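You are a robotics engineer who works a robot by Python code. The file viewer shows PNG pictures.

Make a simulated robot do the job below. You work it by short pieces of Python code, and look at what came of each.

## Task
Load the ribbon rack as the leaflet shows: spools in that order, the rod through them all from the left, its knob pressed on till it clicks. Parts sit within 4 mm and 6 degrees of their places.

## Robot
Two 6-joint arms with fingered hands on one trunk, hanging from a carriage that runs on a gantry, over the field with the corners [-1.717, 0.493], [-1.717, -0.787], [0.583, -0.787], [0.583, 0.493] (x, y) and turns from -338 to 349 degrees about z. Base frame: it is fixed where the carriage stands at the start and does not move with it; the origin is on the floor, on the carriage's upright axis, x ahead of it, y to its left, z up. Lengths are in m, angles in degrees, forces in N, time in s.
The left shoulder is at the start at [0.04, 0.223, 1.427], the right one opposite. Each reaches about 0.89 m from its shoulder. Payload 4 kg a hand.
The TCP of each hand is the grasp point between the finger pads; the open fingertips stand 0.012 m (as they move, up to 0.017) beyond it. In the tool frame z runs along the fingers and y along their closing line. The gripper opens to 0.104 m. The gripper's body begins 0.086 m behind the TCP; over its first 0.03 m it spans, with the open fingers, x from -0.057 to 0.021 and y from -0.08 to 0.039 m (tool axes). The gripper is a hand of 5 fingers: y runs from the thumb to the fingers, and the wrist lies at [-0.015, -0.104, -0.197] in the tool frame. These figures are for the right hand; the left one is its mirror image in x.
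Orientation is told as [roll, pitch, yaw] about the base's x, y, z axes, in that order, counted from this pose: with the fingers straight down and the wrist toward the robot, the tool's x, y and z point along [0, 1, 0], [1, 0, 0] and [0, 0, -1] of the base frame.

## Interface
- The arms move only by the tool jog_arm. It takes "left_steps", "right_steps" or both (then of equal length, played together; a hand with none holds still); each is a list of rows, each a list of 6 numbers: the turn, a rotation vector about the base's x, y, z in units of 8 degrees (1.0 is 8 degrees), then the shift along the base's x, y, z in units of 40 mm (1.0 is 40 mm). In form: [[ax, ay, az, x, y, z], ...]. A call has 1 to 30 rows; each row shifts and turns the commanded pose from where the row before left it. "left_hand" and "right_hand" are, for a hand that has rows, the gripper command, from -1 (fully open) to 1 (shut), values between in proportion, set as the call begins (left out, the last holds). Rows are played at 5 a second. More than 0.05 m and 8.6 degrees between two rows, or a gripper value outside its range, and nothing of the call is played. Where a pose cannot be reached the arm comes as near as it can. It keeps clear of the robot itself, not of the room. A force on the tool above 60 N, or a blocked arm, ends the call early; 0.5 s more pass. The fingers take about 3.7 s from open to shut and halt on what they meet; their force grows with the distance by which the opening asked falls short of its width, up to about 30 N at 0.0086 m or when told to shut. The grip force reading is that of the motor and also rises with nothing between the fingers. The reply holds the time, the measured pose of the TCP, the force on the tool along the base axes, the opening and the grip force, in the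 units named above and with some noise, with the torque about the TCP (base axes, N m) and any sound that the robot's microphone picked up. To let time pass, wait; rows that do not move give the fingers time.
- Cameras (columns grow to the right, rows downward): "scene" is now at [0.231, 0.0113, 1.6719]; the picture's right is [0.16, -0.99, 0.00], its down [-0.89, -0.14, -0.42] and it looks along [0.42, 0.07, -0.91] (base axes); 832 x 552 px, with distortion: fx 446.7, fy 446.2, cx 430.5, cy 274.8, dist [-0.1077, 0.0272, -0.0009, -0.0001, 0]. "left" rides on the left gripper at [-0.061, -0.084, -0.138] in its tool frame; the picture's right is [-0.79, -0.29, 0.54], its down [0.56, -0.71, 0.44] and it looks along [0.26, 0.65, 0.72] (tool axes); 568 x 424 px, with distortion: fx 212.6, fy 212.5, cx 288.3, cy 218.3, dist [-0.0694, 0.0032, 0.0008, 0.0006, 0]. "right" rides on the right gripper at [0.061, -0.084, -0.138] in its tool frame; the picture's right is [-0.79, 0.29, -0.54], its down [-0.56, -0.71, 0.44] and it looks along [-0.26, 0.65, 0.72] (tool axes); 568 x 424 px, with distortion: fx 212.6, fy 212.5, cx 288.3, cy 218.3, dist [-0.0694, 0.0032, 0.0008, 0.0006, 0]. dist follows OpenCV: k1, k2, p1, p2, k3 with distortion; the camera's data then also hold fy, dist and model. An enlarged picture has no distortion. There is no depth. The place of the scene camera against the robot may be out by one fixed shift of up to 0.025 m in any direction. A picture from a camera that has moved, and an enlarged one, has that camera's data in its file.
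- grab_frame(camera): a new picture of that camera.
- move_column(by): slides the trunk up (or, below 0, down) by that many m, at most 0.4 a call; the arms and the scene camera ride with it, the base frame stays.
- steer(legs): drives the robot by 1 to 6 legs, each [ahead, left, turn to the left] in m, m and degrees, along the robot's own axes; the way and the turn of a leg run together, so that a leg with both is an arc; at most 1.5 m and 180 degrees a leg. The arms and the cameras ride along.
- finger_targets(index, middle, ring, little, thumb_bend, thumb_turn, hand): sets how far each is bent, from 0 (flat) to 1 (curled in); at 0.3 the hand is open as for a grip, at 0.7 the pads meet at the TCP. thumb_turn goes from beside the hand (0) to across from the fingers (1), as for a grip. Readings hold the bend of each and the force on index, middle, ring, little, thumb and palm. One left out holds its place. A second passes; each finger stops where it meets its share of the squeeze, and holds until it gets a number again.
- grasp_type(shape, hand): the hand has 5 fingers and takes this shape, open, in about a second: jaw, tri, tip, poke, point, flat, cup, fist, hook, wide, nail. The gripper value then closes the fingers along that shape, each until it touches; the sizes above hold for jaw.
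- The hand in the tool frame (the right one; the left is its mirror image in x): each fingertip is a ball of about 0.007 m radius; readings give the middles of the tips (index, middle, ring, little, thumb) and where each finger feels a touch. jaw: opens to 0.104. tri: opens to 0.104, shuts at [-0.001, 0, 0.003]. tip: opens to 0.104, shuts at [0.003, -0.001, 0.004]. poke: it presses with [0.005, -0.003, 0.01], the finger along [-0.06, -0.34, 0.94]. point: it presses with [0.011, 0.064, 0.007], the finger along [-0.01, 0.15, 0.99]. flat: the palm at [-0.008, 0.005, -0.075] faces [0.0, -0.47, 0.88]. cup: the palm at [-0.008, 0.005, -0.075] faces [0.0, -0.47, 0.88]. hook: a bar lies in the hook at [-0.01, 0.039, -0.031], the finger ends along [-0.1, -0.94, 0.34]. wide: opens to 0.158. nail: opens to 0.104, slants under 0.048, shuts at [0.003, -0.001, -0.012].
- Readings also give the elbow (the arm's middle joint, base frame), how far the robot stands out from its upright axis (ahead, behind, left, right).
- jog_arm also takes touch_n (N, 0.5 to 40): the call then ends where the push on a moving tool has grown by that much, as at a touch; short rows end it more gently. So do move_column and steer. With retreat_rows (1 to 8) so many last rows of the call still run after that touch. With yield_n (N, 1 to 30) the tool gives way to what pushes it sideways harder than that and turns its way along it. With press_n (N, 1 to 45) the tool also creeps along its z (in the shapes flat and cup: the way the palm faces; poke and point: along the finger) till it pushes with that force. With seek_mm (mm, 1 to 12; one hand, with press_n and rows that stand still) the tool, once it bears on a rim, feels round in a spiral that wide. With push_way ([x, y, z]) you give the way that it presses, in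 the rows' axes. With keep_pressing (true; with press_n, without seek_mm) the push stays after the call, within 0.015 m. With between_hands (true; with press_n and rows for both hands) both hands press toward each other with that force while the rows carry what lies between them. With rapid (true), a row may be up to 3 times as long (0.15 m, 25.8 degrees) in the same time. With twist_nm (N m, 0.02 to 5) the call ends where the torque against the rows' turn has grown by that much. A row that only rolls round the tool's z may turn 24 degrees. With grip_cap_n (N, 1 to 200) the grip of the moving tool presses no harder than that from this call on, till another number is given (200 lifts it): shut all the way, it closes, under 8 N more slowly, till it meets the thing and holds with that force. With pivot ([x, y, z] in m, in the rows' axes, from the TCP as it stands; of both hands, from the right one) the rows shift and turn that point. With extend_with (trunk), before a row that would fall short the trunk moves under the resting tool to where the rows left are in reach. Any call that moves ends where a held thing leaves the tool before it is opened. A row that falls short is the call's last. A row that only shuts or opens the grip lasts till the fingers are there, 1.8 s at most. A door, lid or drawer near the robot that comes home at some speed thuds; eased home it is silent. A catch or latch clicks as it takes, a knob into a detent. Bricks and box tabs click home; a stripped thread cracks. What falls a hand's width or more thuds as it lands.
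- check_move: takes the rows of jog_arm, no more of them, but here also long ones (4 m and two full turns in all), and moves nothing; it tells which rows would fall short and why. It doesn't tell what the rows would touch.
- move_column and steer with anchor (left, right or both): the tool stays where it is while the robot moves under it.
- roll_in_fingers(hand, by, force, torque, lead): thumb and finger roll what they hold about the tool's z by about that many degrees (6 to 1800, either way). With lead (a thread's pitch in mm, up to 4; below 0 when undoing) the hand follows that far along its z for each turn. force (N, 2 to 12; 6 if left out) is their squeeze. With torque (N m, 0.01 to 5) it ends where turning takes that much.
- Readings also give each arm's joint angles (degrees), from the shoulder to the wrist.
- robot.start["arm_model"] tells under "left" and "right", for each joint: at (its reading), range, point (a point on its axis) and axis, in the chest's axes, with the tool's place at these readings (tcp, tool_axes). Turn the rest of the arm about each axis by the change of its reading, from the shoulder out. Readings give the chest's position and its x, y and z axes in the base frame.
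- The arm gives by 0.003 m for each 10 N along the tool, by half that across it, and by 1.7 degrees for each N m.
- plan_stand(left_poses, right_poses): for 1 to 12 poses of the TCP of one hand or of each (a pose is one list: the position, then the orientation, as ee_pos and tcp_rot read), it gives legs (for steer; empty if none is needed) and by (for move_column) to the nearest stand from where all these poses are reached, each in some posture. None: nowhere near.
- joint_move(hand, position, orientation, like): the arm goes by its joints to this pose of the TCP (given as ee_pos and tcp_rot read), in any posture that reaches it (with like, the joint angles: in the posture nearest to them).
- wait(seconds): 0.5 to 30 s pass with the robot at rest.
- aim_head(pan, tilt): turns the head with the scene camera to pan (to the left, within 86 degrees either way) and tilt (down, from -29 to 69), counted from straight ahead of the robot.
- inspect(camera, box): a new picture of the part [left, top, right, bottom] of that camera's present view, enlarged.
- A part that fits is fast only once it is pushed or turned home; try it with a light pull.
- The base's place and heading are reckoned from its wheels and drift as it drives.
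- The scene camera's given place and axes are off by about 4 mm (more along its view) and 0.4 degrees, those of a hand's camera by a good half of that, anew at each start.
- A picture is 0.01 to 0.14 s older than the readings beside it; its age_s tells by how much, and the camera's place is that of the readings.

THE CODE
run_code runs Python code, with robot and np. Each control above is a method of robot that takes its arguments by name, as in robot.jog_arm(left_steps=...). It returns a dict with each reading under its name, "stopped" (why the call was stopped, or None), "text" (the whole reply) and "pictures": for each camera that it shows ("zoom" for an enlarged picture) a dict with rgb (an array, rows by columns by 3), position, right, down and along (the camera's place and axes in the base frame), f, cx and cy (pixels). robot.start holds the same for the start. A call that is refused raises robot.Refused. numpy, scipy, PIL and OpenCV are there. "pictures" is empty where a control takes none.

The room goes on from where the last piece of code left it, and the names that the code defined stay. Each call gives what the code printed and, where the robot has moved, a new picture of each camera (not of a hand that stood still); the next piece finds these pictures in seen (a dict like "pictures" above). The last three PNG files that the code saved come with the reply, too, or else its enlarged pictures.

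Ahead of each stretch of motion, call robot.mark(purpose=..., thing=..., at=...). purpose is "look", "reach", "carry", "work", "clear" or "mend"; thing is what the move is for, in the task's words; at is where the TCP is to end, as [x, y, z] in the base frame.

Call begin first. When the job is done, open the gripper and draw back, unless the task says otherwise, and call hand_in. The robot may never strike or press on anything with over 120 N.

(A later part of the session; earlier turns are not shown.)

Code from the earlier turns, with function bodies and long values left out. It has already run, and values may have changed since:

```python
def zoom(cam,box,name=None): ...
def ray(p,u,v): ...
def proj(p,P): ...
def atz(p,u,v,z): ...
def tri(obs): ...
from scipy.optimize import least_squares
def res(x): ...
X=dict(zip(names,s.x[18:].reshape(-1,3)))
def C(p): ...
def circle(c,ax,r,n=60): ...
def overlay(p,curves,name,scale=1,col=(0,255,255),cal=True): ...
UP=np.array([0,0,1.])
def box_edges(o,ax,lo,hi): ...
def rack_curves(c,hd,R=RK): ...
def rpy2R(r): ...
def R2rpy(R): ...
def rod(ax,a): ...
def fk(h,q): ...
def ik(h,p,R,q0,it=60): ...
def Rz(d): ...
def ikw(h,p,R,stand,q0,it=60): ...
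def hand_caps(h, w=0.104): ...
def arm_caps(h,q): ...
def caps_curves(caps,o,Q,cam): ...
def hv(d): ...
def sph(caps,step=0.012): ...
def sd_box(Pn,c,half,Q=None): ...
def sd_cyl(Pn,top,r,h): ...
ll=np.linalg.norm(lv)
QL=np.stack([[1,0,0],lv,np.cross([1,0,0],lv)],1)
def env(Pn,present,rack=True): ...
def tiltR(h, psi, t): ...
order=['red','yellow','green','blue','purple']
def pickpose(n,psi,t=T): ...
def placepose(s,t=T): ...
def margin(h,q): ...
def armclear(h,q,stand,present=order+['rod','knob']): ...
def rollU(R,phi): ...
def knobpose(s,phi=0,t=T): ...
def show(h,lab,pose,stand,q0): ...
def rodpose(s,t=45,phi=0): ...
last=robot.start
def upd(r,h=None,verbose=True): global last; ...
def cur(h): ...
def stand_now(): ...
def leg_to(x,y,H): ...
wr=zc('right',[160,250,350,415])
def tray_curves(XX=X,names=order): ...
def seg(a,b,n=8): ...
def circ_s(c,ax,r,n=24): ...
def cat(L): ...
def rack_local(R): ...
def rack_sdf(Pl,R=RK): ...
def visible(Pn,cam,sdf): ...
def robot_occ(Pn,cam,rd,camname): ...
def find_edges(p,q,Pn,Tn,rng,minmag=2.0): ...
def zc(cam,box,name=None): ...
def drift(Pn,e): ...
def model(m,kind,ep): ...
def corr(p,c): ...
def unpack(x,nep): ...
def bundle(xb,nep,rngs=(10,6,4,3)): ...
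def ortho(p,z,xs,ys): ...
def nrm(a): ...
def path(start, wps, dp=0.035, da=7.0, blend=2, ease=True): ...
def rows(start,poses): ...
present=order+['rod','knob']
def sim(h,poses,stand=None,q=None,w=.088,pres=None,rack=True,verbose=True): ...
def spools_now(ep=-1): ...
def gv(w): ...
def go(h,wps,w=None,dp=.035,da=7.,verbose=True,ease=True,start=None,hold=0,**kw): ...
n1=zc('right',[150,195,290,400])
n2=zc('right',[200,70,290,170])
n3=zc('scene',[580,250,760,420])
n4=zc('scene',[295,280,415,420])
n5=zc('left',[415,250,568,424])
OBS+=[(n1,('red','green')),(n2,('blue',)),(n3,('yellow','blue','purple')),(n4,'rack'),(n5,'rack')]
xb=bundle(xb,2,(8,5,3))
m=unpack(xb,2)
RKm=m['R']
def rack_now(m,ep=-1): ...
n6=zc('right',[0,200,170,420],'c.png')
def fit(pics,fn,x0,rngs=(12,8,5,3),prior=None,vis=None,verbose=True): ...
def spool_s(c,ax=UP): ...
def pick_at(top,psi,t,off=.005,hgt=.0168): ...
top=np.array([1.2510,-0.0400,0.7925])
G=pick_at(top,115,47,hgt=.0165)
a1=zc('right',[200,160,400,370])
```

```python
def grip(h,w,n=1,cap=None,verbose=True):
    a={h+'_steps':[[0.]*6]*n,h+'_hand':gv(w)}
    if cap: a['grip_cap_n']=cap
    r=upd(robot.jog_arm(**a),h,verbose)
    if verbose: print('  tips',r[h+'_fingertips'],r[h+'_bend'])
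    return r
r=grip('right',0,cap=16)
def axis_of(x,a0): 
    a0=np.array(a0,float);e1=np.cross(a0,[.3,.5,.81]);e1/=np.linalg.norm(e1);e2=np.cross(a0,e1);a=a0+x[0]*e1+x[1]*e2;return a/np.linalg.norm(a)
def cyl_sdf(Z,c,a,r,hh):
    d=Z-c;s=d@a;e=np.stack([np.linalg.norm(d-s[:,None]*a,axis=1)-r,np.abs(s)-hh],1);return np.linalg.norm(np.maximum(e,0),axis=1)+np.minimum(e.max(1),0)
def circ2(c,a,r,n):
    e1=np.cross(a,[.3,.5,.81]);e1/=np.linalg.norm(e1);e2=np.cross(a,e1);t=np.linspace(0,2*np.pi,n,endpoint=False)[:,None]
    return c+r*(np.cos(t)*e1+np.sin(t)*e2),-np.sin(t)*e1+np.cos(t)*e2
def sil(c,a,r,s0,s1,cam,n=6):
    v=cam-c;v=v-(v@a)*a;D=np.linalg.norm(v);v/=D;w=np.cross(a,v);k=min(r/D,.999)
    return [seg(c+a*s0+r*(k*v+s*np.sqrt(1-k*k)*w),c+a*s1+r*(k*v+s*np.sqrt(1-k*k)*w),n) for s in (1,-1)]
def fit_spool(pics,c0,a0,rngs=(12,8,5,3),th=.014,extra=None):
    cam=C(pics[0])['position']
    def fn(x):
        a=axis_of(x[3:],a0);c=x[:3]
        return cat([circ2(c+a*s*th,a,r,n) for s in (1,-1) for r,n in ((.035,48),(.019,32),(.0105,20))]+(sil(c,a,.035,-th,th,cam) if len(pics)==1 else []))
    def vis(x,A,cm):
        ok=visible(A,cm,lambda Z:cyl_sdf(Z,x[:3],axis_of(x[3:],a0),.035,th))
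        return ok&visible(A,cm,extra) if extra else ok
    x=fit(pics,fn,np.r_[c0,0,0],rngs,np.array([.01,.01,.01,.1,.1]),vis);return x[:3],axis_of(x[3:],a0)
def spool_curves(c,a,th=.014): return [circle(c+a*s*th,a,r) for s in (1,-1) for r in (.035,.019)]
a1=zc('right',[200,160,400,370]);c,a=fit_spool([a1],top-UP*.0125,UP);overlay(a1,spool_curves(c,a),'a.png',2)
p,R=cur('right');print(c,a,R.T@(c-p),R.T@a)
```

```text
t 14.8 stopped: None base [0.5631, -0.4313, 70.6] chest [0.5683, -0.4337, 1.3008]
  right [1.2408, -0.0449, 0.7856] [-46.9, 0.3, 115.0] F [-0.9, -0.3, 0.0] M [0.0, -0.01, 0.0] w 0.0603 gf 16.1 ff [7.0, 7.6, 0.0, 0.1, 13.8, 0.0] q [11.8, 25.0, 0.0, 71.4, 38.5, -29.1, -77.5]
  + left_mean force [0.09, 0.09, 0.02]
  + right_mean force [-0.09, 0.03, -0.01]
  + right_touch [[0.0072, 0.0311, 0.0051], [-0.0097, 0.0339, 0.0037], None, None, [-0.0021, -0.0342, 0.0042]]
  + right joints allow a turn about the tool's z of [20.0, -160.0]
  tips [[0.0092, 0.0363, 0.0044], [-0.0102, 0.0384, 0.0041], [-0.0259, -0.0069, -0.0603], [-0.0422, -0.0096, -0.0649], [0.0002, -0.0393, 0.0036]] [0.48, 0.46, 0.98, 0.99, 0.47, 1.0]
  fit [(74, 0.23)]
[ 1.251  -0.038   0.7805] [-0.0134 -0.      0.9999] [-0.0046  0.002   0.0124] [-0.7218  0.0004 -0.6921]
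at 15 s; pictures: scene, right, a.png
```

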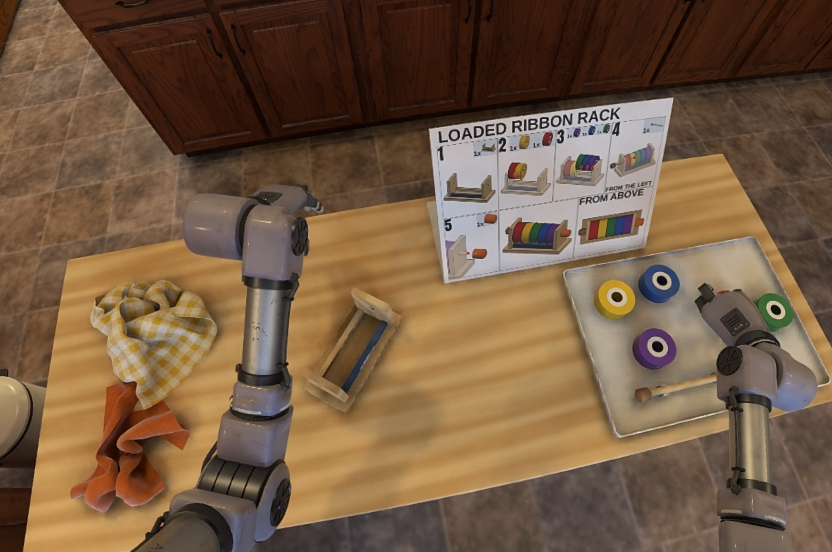

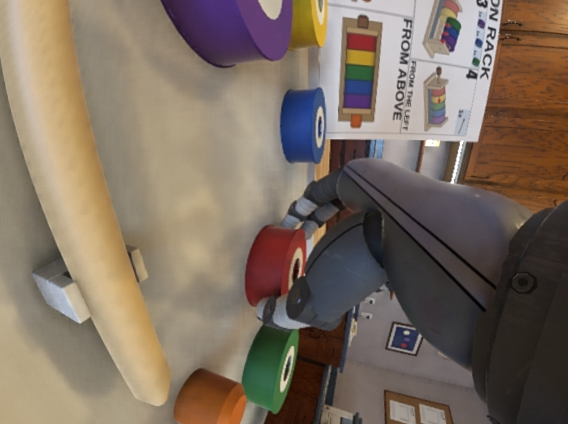

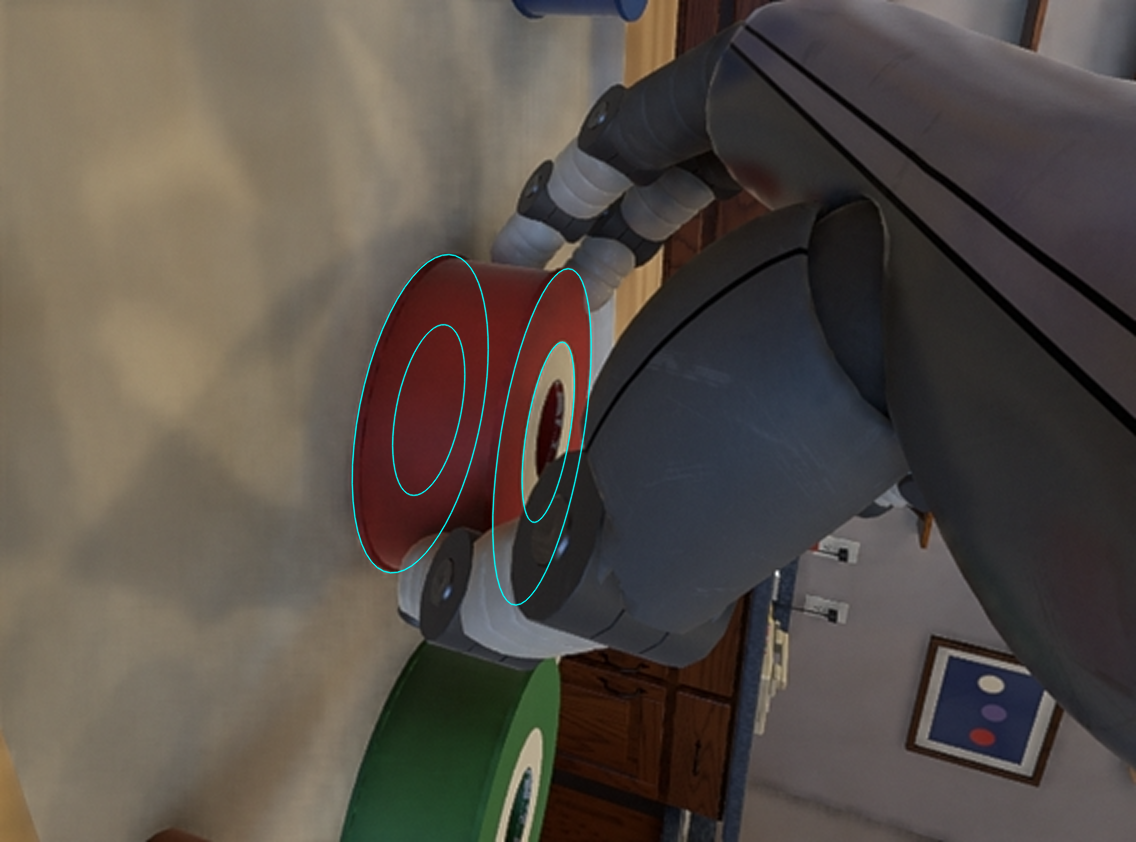

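```python
inh=(R.T@(c-p),R.T@UP)
rc,rh=rack_now(m);RH=np.degrees(rh);U=hv(RH);N=hv(RH-90)
def frame(a,y): a=a/np.linalg.norm(a);y=y-(y@a)*a;y/=np.linalg.norm(y);return np.stack([a,y,np.cross(a,y)],1)
def place_at(inh,s,z,phi=0,c=None,u=None):
    # phi>0: fingers' side up
    c=rc if c is None else c;u=U if u is None else u;back=np.cross(UP,u)
    R=frame(u,back*np.cos(np.radians(phi))+UP*np.sin(np.radians(phi)))@frame(inh[1],np.array([0,1.,0])).T
    return c*[1,1,0]+u*s+UP*z-R@inh[0],R
def turned(pose,d):
    b=np.array([*last['robot x, y, heading'][:2],0]);return Rz(d)@(pose[0]-b)+b,Rz(d)@pose[1]
def stand_turned(d):
    s=stand_now();p,_=turned((np.array([s[0],s[1],s[3]]),np.eye(3)),d);return (p[0],p[1],s[2]+d,s[3])
present.remove('red')
for d in (28,33,38):
  for phi in (0,20):
    print(d,phi);pre=place_at(inh,-.05,.915,phi);st=cur('right')
    q=sim('right',path(st,[(st[0]+UP*.11,st[1]),turned(pre,-d)]),w=.06)
    sim('right',path(pre,[place_at(inh,-.0575,.82,phi)]),stand_turned(d),q,w=.06,rack=False)
```

```text
28 0
right: n=20 maxdq=7 err=0.0000 margin=8 sing=31 clear=(0.015, 'table', 0) qend=[  12.  -15.  108.   42. -107.   -9.]
right: n=4 maxdq=5 err=0.0000 margin=8 sing=95 clear=(0.045, 'table', 3) qend=[  8. -13.  95.  41. -95. -20.]
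28 20
right: n=20 maxdq=6 err=0.0000 margin=16 sing=31 clear=(0.015, 'table', 0) qend=[  4.  -7. 111.  61. -91. -20.]
right: n=4 maxdq=5 err=0.0000 margin=17 sing=83 clear=(0.038, 'table', 3) qend=[  3.  -6.  96.  63. -83. -35.]
33 0
right: n=19 maxdq=7 err=0.0000 margin=11 sing=31 clear=(0.015, 'table', 0) qend=[   9.   -8.  113.   47. -104.   -3.]
right: n=4 maxdq=5 err=0.0000 margin=13 sing=92 clear=(0.045, 'table', 3) qend=[  5.  -7. 100.  46. -92. -16.]
33 20
right: n=19 maxdq=6 err=0.0000 margin=24 sing=31 clear=(0.015, 'table', 0) qend=[  1.   1. 116.  65. -85. -17.]
right: n=4 maxdq=5 err=0.0000 margin=23 sing=78 clear=(0.038, 'table', 3) qend=[ -1.  -0. 100.  67. -78. -32.]
38 0
right: n=18 maxdq=7 err=0.0000 margin=17 sing=31 clear=(0.016, 'table', 0) qend=[  5.   0. 118.  53. -98.   2.]
right: n=4 maxdq=5 err=0.0000 margin=18 sing=88 clear=(0.045, 'table', 3) qend=[  2.  -1. 104.  51. -88. -12.]
38 20
right: n=18 maxdq=6 err=0.0000 margin=25 sing=31 clear=(0.016, 'table', 0) qend=[ -4.   9. 119.  70. -77. -13.]
right: n=4 maxdq=5 err=0.0000 margin=27 sing=73 clear=(0.038, 'table', 3) qend=[ -5.   6. 104.  71. -73. -30.]
at 15 s; pictures: none, as the robot has not moved
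```

```python
def carry(name,inh,s,phi,H,z=.912,lift=.11,check=True):
    d=H-last['robot x, y, heading'][2];pre=place_at(inh,s,z,phi);st=cur('right');wps=[(st[0]+UP*lift,st[1]),turned(pre,-d)]
    sim('right',path(st,wps),w=.06)
    print(robot.check_move(right_steps=rows(st,path(st,wps)))['text'][:300])
    robot.mark(purpose='carry',thing=name+' spool',at=place_at(inh,s,.82,phi)[0].tolist())
    r=go('right',wps)
    if r['stopped']: return r
    return upd(robot.steer(legs=[[0,0,float(d)]]),'right')
r=carry('red',inh,-.053,15,102)
print(r['right_fingertips'])
b1=zc('right',[130,130,400,400]);b2=zc('scene',[400,270,560,430])
p,R=cur('right');c,a=p+R@inh[0],R@inh[1]
overlay(b1,rack_curves(rc,rh,RKm)+spool_curves(c,a),'a.png',2);overlay(b2,rack_curves(rc,rh,RKm)+spool_curves(c,a),'b.png',1.5);
```

```text
right: n=19 maxdq=6 err=0.0000 margin=19 sing=31 clear=(0.016, 'table', 0) qend=[  3.  -4. 114.  59. -92. -14.]
every row is in reach
right fingertips at the last pose, as now bent (base frame): [[0.719, -0.028, 0.936], [0.73, -0.017, 0.924], [0.8, -0.048, 0.947], [0.816, -0.044, 0.94], [0.75, -0.092, 0.912]]
t 18.9 stopped: stopped in row 18 (right hand): the held thing left the tool; the commanded pose is now the measured one base [0.5632, -0.4313, 70.5] chest [0.5687, -0.4338, 1.3008]
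  right [0.7721, -0.0551, 0.9226] [37.0, -14.6, 110.9] F [0.0, 0.5, 1.3] M [0.0, 0.03, 0.03] w 0.0223 gf 0.1 ff [0.0, 0.0, 0.2, 0.1, 0.0, 0.0] q [4.0, -0.2, 0.0, 115.6, 57.6, -90.6, -15.3]
  + right joints allow a turn about the tool's z of [20.0, -60.0]
  + heard thud
  + stopped in row 18 (right hand) the held thing left the tool; the commanded pose is now the measured one
[[0.0072, 0.0177, 0.0039], [-0.01, 0.021, 0.0039], [-0.0263, -0.0079, -0.0562], [-0.0422, -0.0099, -0.0622], [0.0008, -0.0189, 0.0026]]
at 19 s; pictures: scene, right, a.png, b.png
```

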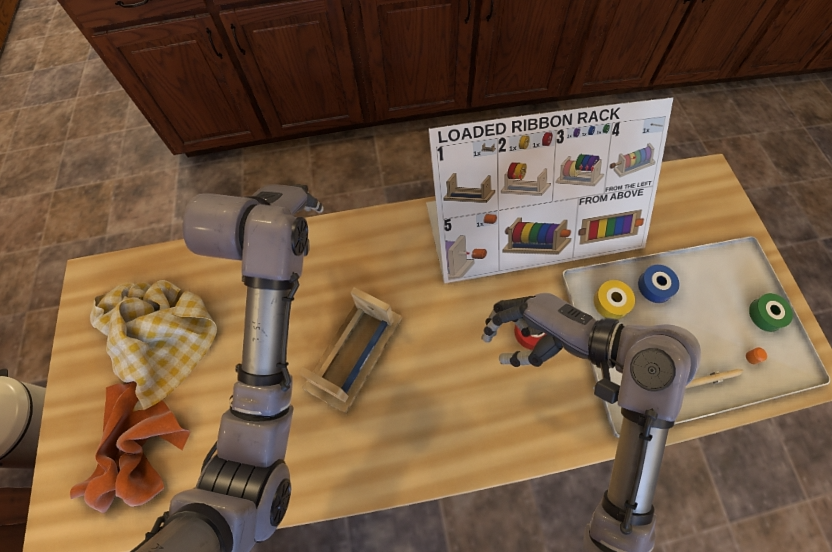

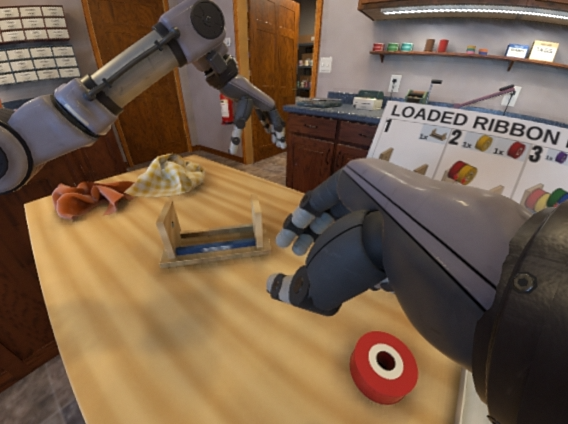

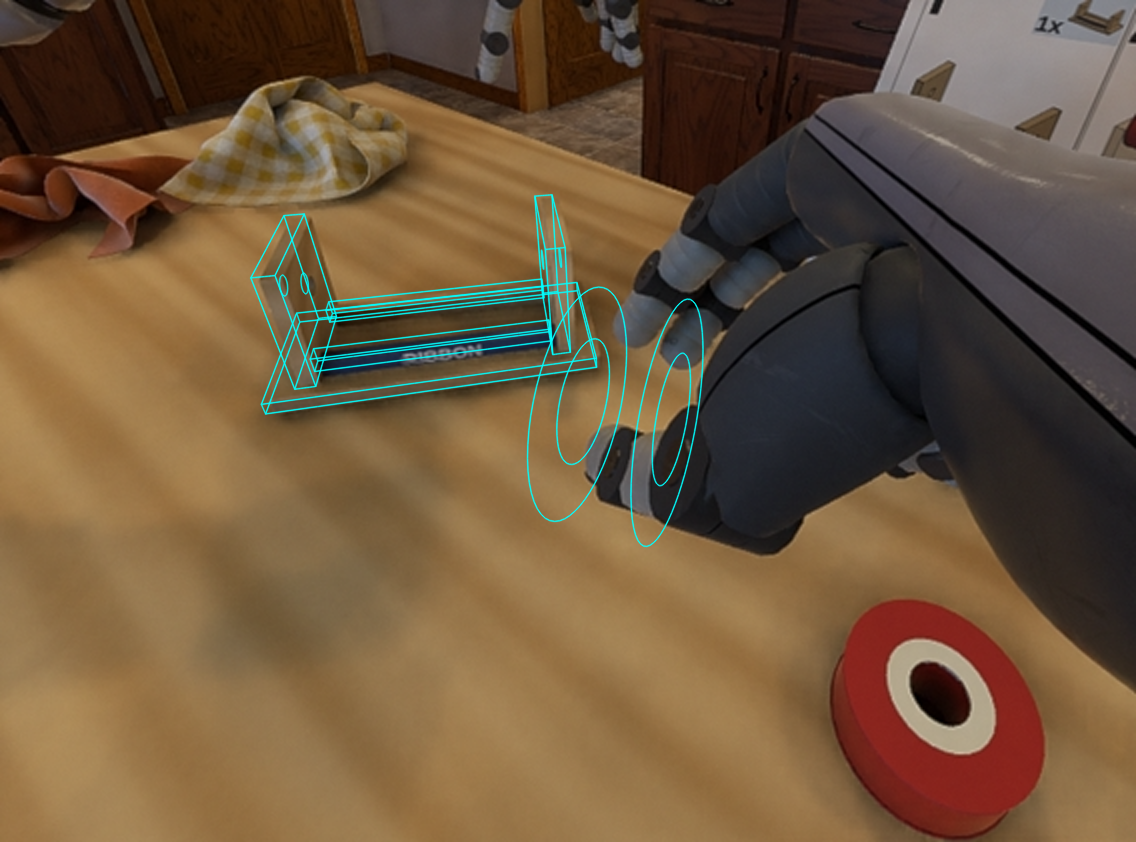

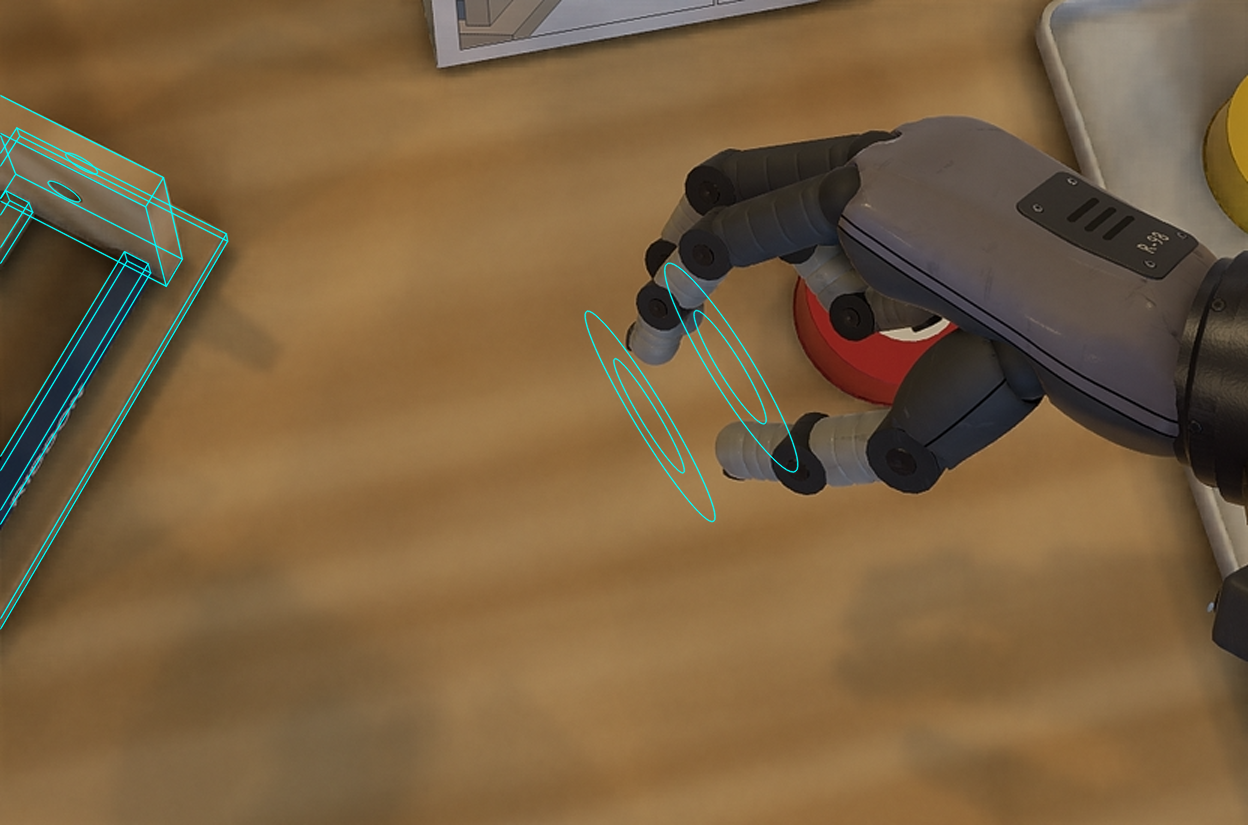

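```python
b3=zc('right',[335,320,435,415]);c0=atz(C(dict(seen['right'],cam='right')),386,360,.789)
c,a=fit_spool([b3],c0-UP*.014,UP);print(c0,c,a);overlay(b3,spool_curves(c,a),'a.png',1.5)
x=fit([b3],spool_s,c0);print(x)
X['red']=x;present.append('red')
st=cur('right')
for psi in (110,125,140,155):
    G=pick_at(x,psi,47,0);print(psi,end=' ');sim('right',path(st,[(G[0]+UP*.055,G[1]),G]),pres=[k for k in present if k!='red'])
p,R=cur('right')
overlay(b2,caps_curves(hand_caps('right',.0223),p,R,C(b2)['position'])+[p+R@np.array(t) for t in last['right_fingertips']],'b.png',1.5);
```

```text
fit [(134, 0.24)]
[0.8766 0.0033 0.789 ] [0.8765 0.002  0.7762] [ 0.0002 -0.0037  1.    ]
  fit [(92, 0.25)]
[0.8765 0.0018 0.7905]
110 right: n=15 maxdq=9 err=0.0861 margin=0 sing=24 clear=(-0.004, 'table', 14) qend=[ -5. -23.  86. -41. -24. -45.]
125 right: n=15 maxdq=8 err=0.0278 margin=0 sing=34 clear=(-0.004, 'table', 14) qend=[ -6. -23.  96.  -4. -34. -84.]
140 right: n=15 maxdq=7 err=0.0000 margin=5 sing=46 clear=(-0.004, 'table', 14) qend=[  -6.  -15.  101.   18.  -46. -101.]
155 right: n=16 maxdq=7 err=0.0000 margin=14 sing=57 clear=(-0.004, 'table', 15) qend=[  -3.   -6.  101.   35.  -57. -113.]
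at 20 s; pictures: a.png, b.png
```

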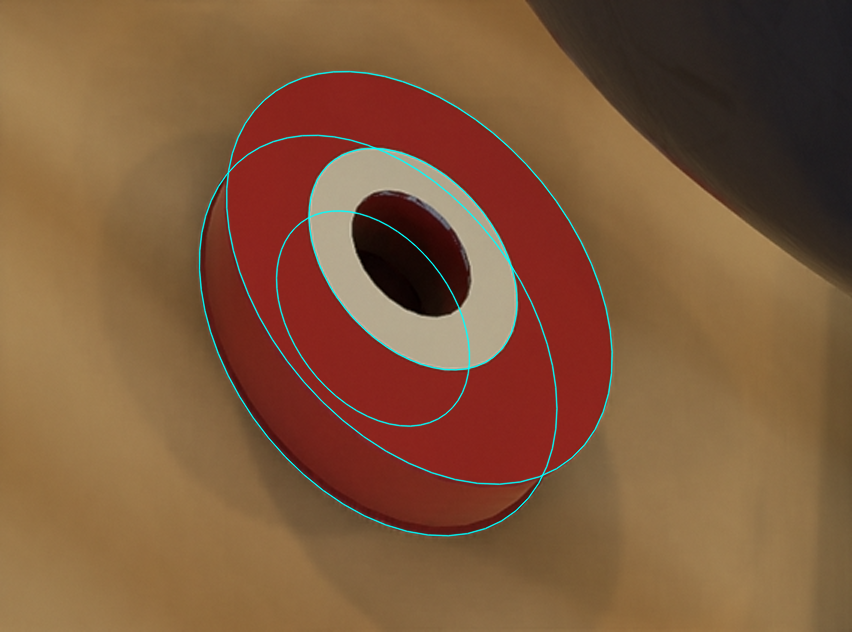

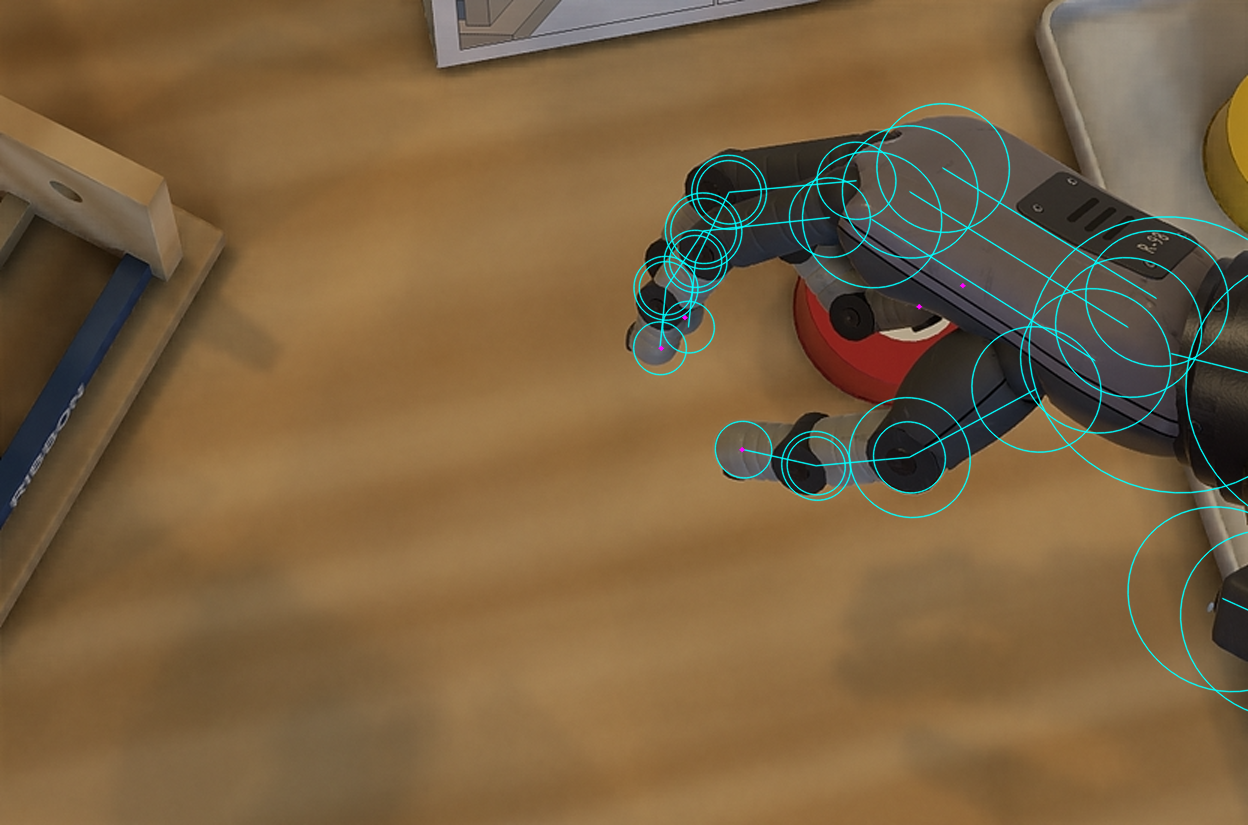

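```python
def env(Pn,present,rack=True):
    D={'table':sd_box(Pn,np.array([.65,.04,.381]),np.array([.8,.285,.381])),
       'tray':sd_box(Pn,np.array([1.18,-.053,.76]),np.array([.215,.158,.0055])),
       'leaf':sd_box(Pn,np.array([.948,.205,.9]),np.array([.215,ll/2,.003]),QL),
       'stand':sd_box(Pn,np.array([.948,.25,.80]),np.array([.215,.06,.04])),
       'cloth':sd_box(Pn,np.array([.14,.04,.8]),np.array([.17,.24,.055]))}
    d=np.abs(sd_box(Pn*[1,1,0],np.array([1.18,-.053,0]),np.array([.215,.158,1])))-.002
    D['rim']=np.hypot(np.maximum(d,0),np.maximum(Pn[:,2]-.779,0))
    for n in present:
        if n=='rod': D[n]=np.minimum(sd_box(Pn,np.array([1.127,-.153,.777]),np.array([.107,.008,.011])),sd_box(Pn,np.array([1.03,-.153,.781]),np.array([.011,.012,.013])))
        elif n=='knob': D[n]=sd_cyl(Pn,np.array([1.27,-.133,.793]),.013,.028)
        else: D[n]=sd_cyl(Pn,X[n],.035,.028)
    if rack: D['rack']=sd_box(Pn,np.array([rc[0],rc[1],.81]),np.array([.1,.045,.046]),Rz(np.degrees(rh)))
    return D
for n in order[1:]: X[n][2]=.794
def hand_fine(w,mode):
    caps=hand_caps('right',w)[:9];A=np.array
    caps[6]=(caps[6][0],caps[6][0]*.3+caps[6][1]*.7,.0135);caps.append((caps[6][1],caps[7][0],.0105))
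    for x,y0,z0 in ((.009,.026,-.07),(-.01,.03,-.068),(-.028,.026,-.07),(-.045,.018,-.076)): caps.append((A([x,y0,z0]),A([x*.85-.002,-.045,-.115]),.0125))
    if mode=='flat':
        caps+=[(A([-.029,.029,-.072]),A([-.036,.102,-.025]),.009),(A([-.047,.021,-.078]),A([-.058,.083,-.038]),.008)]
    elif mode=='open':
        caps+=[(A([-.029,.029,-.072]),A([-.031,.058,-.044]),.009),(A([-.031,.058,-.044]),A([-.031,.059,0]),.008),(A([-.047,.021,-.078]),A([-.051,.048,-.054]),.008),(A([-.051,.048,-.054]),A([-.055,.055,-.018]),.0075)]
    else:
        caps+=[(A([-.029,.029,-.072]),A([-.028,.015,-.034]),.009),(A([-.028,.015,-.034]),A([-.027,-.006,-.038]),.008),(A([-.027,-.006,-.038]),A([-.026,-.008,-.056]),.007),(A([-.047,.021,-.078]),A([-.045,.01,-.044]),.008),(A([-.045,.01,-.044]),A([-.043,-.008,-.047]),.007),(A([-.043,-.008,-.047]),A([-.042,-.01,-.062]),.007)]
    return caps
def ideal_inh(t,off=0,hgt=.0168):
    p,R=pick_at(np.zeros(3),0,t,off,hgt);return R.T@(-UP*.014-p),R.T@UP
def pick_at(top,psi,t,off=0.,hgt=.0168):
    R=tiltR('right',psi,t);return top+UP*(hgt-.028)+hv(psi+90)*off-R[:,2]*.004+R[:,1]*.0005,R
slots=[-.0575,-.029,0,.029,.0575]
for mode in ('flat','curl'):
  A,r_=sph(hand_fine(.065,mode),.004)
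  for t in (47,55,60):
    for phi in (0,12,25,35):
        o=[]
        for s in slots:
            p,R=place_at(ideal_inh(t),s,.8215,phi);Z=(A@R.T+p-rc)@Rz(RH);o.append((rack_sdf(Z,RKm)-r_)[Z[:,0]>-.03].min()*1000)
        print(mode,t,phi,np.round(o))
```

```text
flat 47 0 [ 15.  -8. -13.  -4.  -1.]
flat 47 12 [12. -9. -8. -3. -2.]
flat 47 25 [ 12. -13.  -6.   1.  -2.]
flat 47 35 [ 14. -12.  -9.   0.  -6.]
flat 55 0 [29.  3. -8.  0. -1.]
flat 55 12 [26.  4. -8.  1. -1.]
flat 55 25 [23.  0. -4.  6. -4.]
flat 55 35 [24. -3. -5.  1. -7.]
flat 60 0 [36. 10. -6.  3. -2.]
flat 60 12 [35. 12. -2.  5. -2.]
flat 60 25 [32.  8.  2.  8. -4.]
flat 60 35 [31.  1. -1.  1. -7.]
curl 47 0 [ 15.  -8. -13. -15.  -1.]
curl 47 12 [ 12.  -9. -13. -15.  -2.]
curl 47 25 [ 12. -13. -13. -15.  -2.]
curl 47 35 [ 14. -12. -13. -15.  -6.]
curl 55 0 [ 29.   3. -13. -14.  -1.]
curl 55 12 [ 26.   4. -13. -14.  -1.]
curl 55 25 [ 23.   0. -12. -14.  -4.]
curl 55 35 [ 24.  -3. -12. -14.  -7.]
curl 60 0 [ 36.  10. -10. -14.  -2.]
curl 60 12 [ 35.  12.  -8. -14.  -2.]
curl 60 25 [ 32.   8.  -8. -14.  -4.]
curl 60 35 [ 31.   1.  -8. -14.  -7.]
at 20 s; pictures: none, as the robot has not moved
```

```python
def box_of(cam,Pn,pad=12):
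    p=dict(robot.grab_frame(camera=cam)['pictures'][cam],cam=cam);uv=proj(C(p),Pn);H,W=p['rgb'].shape[:2]
    return [max(0,uv[:,0].min()-pad),max(0,uv[:,1].min()-pad),min(W,uv[:,0].max()+pad),min(H,uv[:,1].max()+pad)]
def look_spool(c0,a0=UP,name='a.png',rngs=(20,12,8,5,3),extra=None):
    z=zc('right',box_of('right',np.vstack(spool_curves(c0,a0)),25));c,a=fit_spool([z],c0,a0,rngs,extra=extra)
    if name: overlay(z,spool_curves(c,a),name,1.3)
    p,R=cur('right');print('  spool',c,a,'in tool',R.T@(c-p),R.T@a);return c,a
G=pick_at(X['red'],150,47)
robot.mark(purpose='mend',thing='red spool',at=G[0].tolist())
r=go('right',[(G[0]+UP*.045,G[1])],w=.09)
c,a=look_spool(X['red']-UP*.014)
```

```text
t 22.9 stopped: None base [0.5631, -0.4313, 70.6] chest [0.5683, -0.4337, 1.3008]
  right [0.875, -0.0011, 0.8272] [-47.2, 0.1, 149.8] F [0.9, 0.4, 0.5] M [0.01, 0.03, -0.03] w 0.0897 gf 0.0 ff [0.1, 0.0, 0.0, 0.1, 0.0, 0.1] q [-4.1, -10.9, 0.0, 108.7, 26.1, -59.9, -105.3]
  + right joints allow a turn about the tool's z of [20.0, -10.0]
  fit [(135, 0.23)]
  spool [ 0.8745 -0.0003  0.7756] [-0.0003  0.0006  1.    ] in tool [0.0376 0.0009 0.0354] [-0.734  -0.0012 -0.6792]
at 23 s; pictures: scene, right, a.png
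```

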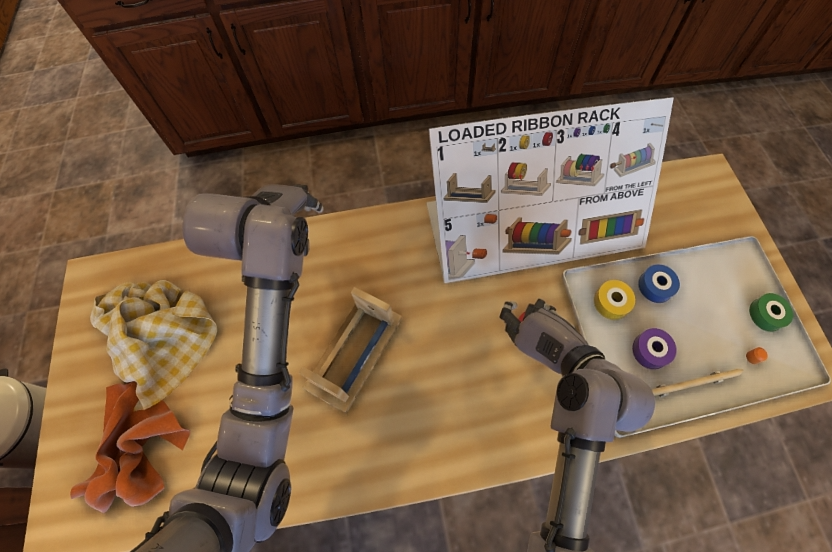

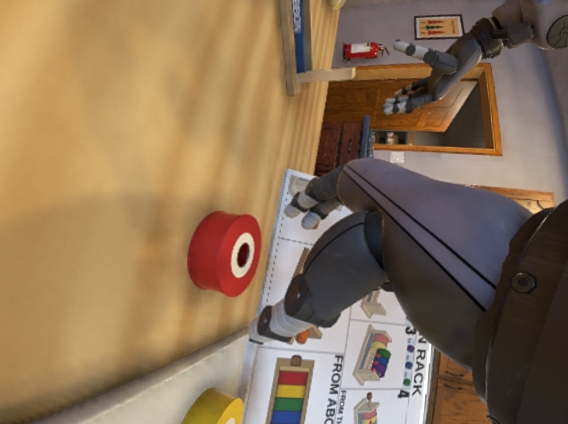

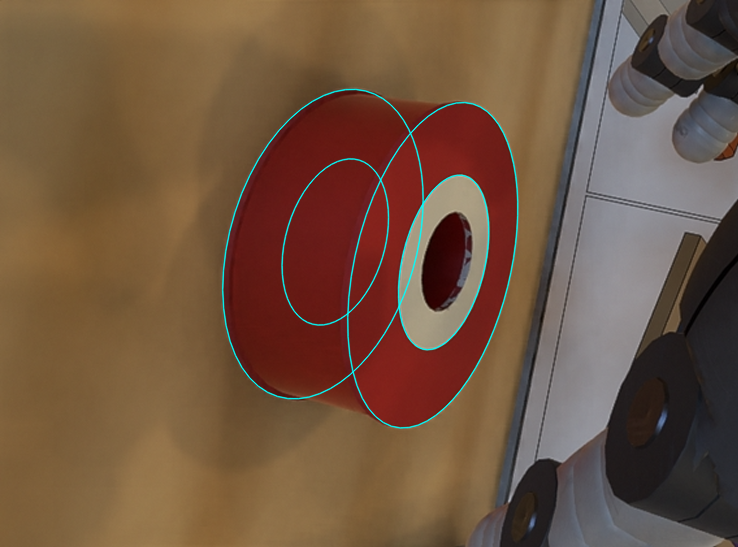

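```python
G=pick_at(c+UP*.014,150,47,0,.0158)
r=go('right',[G],dp=.015,touch_n=2.5)
if not r['stopped']:
    look_spool(c,name=None)
    r=grip('right',0,cap=10);c,a=look_spool(c,name=None)
    p,R=cur('right');inh=(R.T@(c-p),R.T@UP)
    r=go('right',[(p+UP*.012,R)],dp=.006,hold=8);print(r['right_fingertips'])
    p,R=cur('right');c,a=look_spool(p+R@inh[0])
```

```text
t 25.2 stopped: None base [0.5631, -0.4313, 70.6] chest [0.5683, -0.4337, 1.3008]
  right [0.8731, -0.0029, 0.7803] [-47.0, -0.1, 150.2] F [0.6, 0.3, 0.8] M [0.0, -0.01, -0.02] w 0.0897 gf 0.0 ff [0.0, 0.0, 0.0, 0.0, 0.0, 0.0] q [-4.5, -9.1, 0.0, 101.0, 30.5, -52.9, -109.9]
  + right joints allow a turn about the tool's z of [40.0, -20.0]
  fit [(101, 0.25)]
  spool [ 0.8747 -0.0012  0.7751] [0.0017 0.0005 1.    ] in tool [ 0.0022 -0.0006  0.0052] [-0.7322  0.0005 -0.6811]
t 27.1 stopped: None base [0.5631, -0.4313, 70.6] chest [0.5683, -0.4337, 1.3008]
  right [0.8729, -0.0028, 0.7803] [-47.0, -0.1, 150.2] F [0.0, 0.2, 0.0] M [0.0, 0.01, -0.02] w 0.0642 gf 10.1 ff [5.0, 4.5, 0.0, 0.1, 9.0, 0.0] q [-4.5, -9.1, 0.0, 101.0, 30.5, -52.9, -109.8]
  + left_mean force [-0.19, 0.08, 0.03]
  + right_mean force [-0.11, -0.12, 0.01]
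  + right_touch [[0.0077, 0.0322, 0.0056], [-0.0099, 0.0321, 0.0037], None, None, [-0.0013, -0.0371, 0.0036]]
  + right joints allow a turn about the tool's z of [40.0, -20.0]
  tips [[0.0098, 0.0358, 0.0031], [-0.0105, 0.0365, 0.0041], [-0.0256, -0.007, -0.0597], [-0.042, -0.0103, -0.0661], [-0.0001, -0.0423, 0.0027]] [0.47, 0.47, 0.98, 0.99, 0.44, 1.0]
  fit [(86, 0.23)]
  spool [ 0.8754 -0.0011  0.7755] [-0.0096 -0.0025  1.    ] in tool [ 0.0017 -0.0013  0.0053] [-0.7266  0.0088 -0.687 ]
t 29.7 stopped: None base [0.5631, -0.4313, 70.6] chest [0.5683, -0.4337, 1.3008]
  right [0.8739, -0.0024, 0.7919] [-47.0, -0.1, 150.2] F [0.4, 0.2, 0.5] M [-0.01, -0.01, -0.02] w 0.0628 gf 10.3 ff [5.2, 4.7, 0.0, 0.0, 9.7, 0.0] q [-4.4, -9.4, 0.0, 103.0, 29.4, -54.8, -108.6]
  + left_mean force [0.25, -0.22, -0.03]
  + right_mean force [0.06, -0.09, -0.45]
  + right_touch [[0.0085, 0.0322, 0.0053], [-0.0095, 0.0315, 0.0028], None, None, [0.0, -0.0373, 0.004]]
  + right joints allow a turn about the tool's z of [30.0, -20.0]
[[0.0098, 0.0358, 0.0031], [-0.0105, 0.0365, 0.0041], [-0.0269, -0.0049, -0.0647], [-0.0429, -0.0083, -0.0704], [-0.0001, -0.0423, 0.0027]]
  fit [(79, 0.24)]
  spool [0.8779 0.0008 0.7878] [-0.0191 -0.0235  0.9995] in tool [-0.0002 -0.0019  0.0063] [-0.7106  0.0066 -0.7035]
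at 30 s; pictures: scene, right, a.png
```

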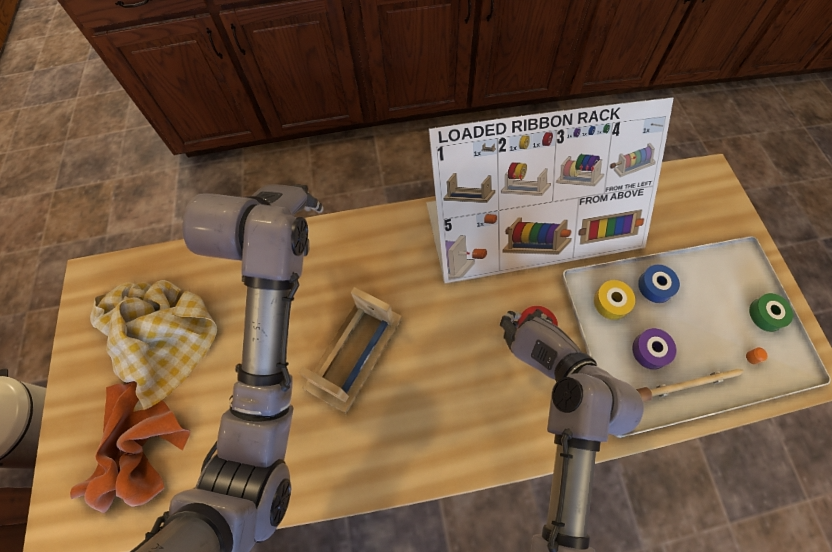

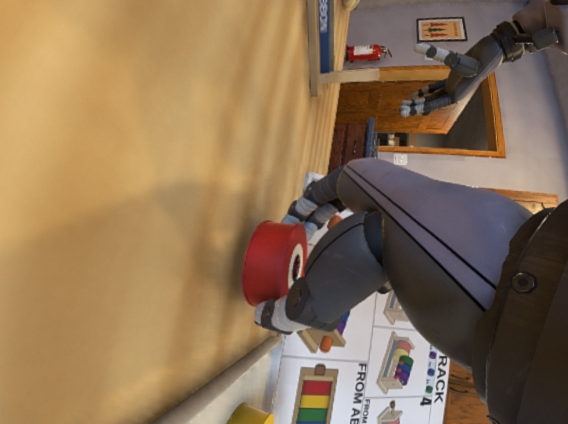

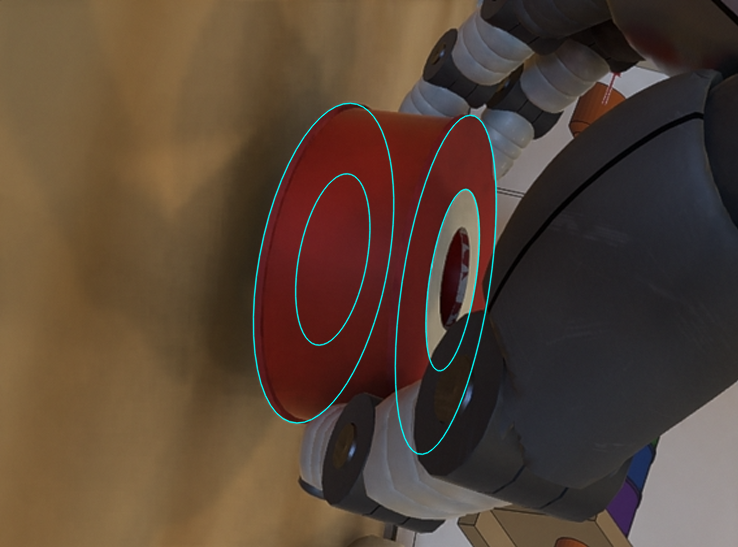

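```python
for i in range(2):
    r=upd(robot.wait(seconds=1.0),'right');print(r['right_fingertips'])
    c,a=look_spool(c,rngs=(10,5,3))
```

```text
t 30.7 stopped: None base [0.5631, -0.4313, 70.6] chest [0.5683, -0.4337, 1.3008]
  right [0.8739, -0.0024, 0.7918] [-47.0, -0.1, 150.2] F [-0.7, 0.2, -0.7] M [-0.04, 0.01, 0.03] w 0.0628 gf 9.9 ff [5.2, 4.6, 0.0, 0.0, 9.6, 0.0] q [-4.4, -9.4, 0.0, 103.0, 29.4, -54.8, -108.6]
  + left_mean force [-0.11, -0.07, -0.2]
  + right_mean force [0.08, 0.17, -0.5]
  + right_touch [[0.0085, 0.0327, 0.0053], [-0.0087, 0.0316, 0.0029], None, None, [0.0001, -0.0373, 0.0042]]
[[0.0098, 0.0358, 0.0031], [-0.0105, 0.0365, 0.0041], [-0.0269, -0.0049, -0.0647], [-0.0429, -0.0083, -0.0704], [-0.0001, -0.0423, 0.0027]]
  fit [(79, 0.24)]
  spool [0.8779 0.0008 0.7878] [-0.019  -0.0231  0.9996] in tool [-0.0003 -0.0019  0.0062] [-0.7109  0.0068 -0.7032]
t 31.7 stopped: None base [0.5631, -0.4313, 70.6] chest [0.5683, -0.4337, 1.3008]
  right [0.8739, -0.0024, 0.7919] [-47.0, -0.1, 150.2] F [-0.5, -0.1, -0.9] M [-0.02, 0.02, 0.0] w 0.0628 gf 10.1 ff [5.3, 4.6, 0.0, 0.0, 9.7, 0.1] q [-4.4, -9.4, 0.0, 103.0, 29.5, -54.8, -108.6]
  + left_mean force [0.02, -0.02, 0.02]
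  + right_mean force [-0.33, -0.08, -0.33]
  + right_touch [[0.0083, 0.0322, 0.0053], [-0.0087, 0.0319, 0.0021], None, None, [-0.0002, -0.0367, 0.0041]]
[[0.0098, 0.0358, 0.0031], [-0.0105, 0.0365, 0.0041], [-0.0269, -0.0049, -0.0647], [-0.0429, -0.0083, -0.0704], [-0.0001, -0.0423, 0.0027]]
  fit [(79, 0.24)]
  spool [0.8778 0.0008 0.7877] [-0.0188 -0.0229  0.9996] in tool [-0.0002 -0.0018  0.0063] [-0.7111  0.0067 -0.7031]
at 32 s; pictures: scene, a.png
```

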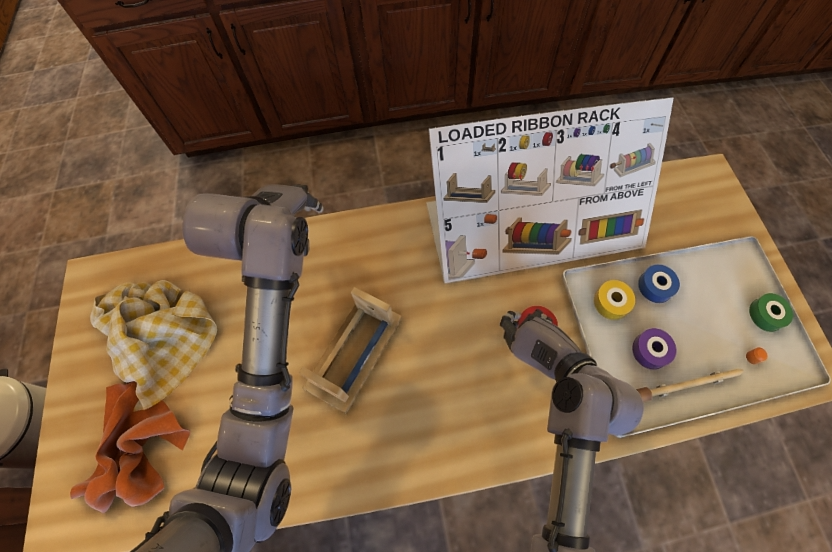

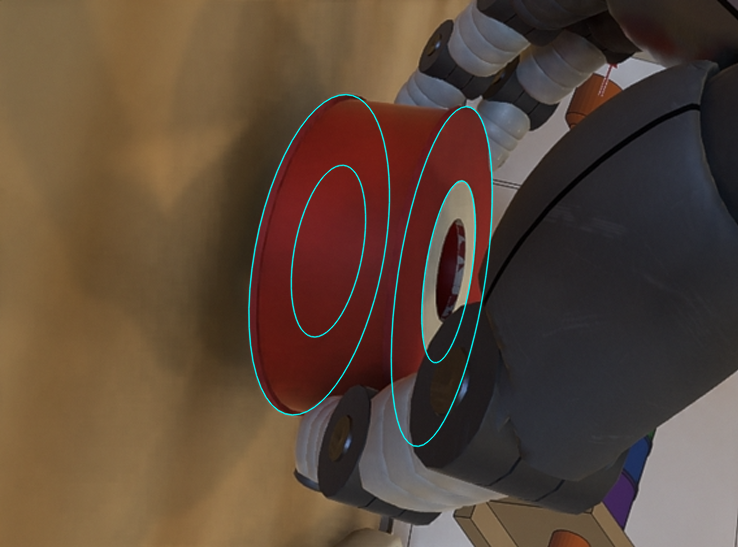

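```python
present.remove('red')
def meas_inh(inh,**k):
    p,R=cur('right');c,a=look_spool(p+R@inh[0],R@inh[1],rngs=(14,8,5,3),**k);return (R.T@(c-p),R.T@a)
p,R=cur('right');inh=(R.T@(c-p),R.T@a)
d=102-last['robot x, y, heading'][2];pre=place_at(inh,-.053,.905,15);st=cur('right');wps=[(st[0]+UP*.04,st[1]),turned(pre,-d)]
sim('right',path(st,wps,.025,5.5),w=.06)
robot.mark(purpose='carry',thing='red spool',at=place_at(inh,-.0575,.82,15)[0].tolist())
r=go('right',wps,dp=.025,da=5.5);print(r['right_fingertips'])
if not r['stopped']: inh=meas_inh(inh)
```

```text
right: n=20 maxdq=5 err=0.0000 margin=11 sing=57 clear=(0.026, 'table', 0) qend=[  3.  -4. 111.  60. -90. -16.]
t 33.0 stopped: None base [0.5631, -0.4313, 70.6] chest [0.5683, -0.4338, 1.3008]
  right [0.8578, -0.0089, 0.8389] [-38.3, -4.5, 147.7] F [-0.4, -0.3, -0.5] M [-0.01, 0.02, -0.02] w 0.0628 gf 9.8 ff [5.2, 4.5, 0.0, 0.0, 9.7, 0.1] q [-2.7, -11.7, 0.0, 111.5, 25.7, -68.1, -94.9]
  + right_touch [[0.0072, 0.0318, 0.0052], [-0.0089, 0.0327, 0.0024], None, None, [-0.0001, -0.0377, 0.0034]]
  + right hand out of reach, approached as far as the arm can row 5 (row 5: the arm would meet the robot's body; short by 0.01 m and 5.0 degrees)
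  + right joints allow a turn about the tool's z of [0.0, -10.0]
[[0.0098, 0.0358, 0.0031], [-0.0105, 0.0365, 0.0041], [-0.0269, -0.0049, -0.0647], [-0.0429, -0.0083, -0.0704], [-0.0001, -0.0423, 0.0027]]
  fit [(77, 0.23)]
  spool [ 0.8615 -0.0069  0.8346] [0.1281 0.0675 0.9895] in tool [-0.0003 -0.0024  0.0055] [-0.7134  0.0057 -0.7007]
at 33 s; pictures: scene, right, a.png
```

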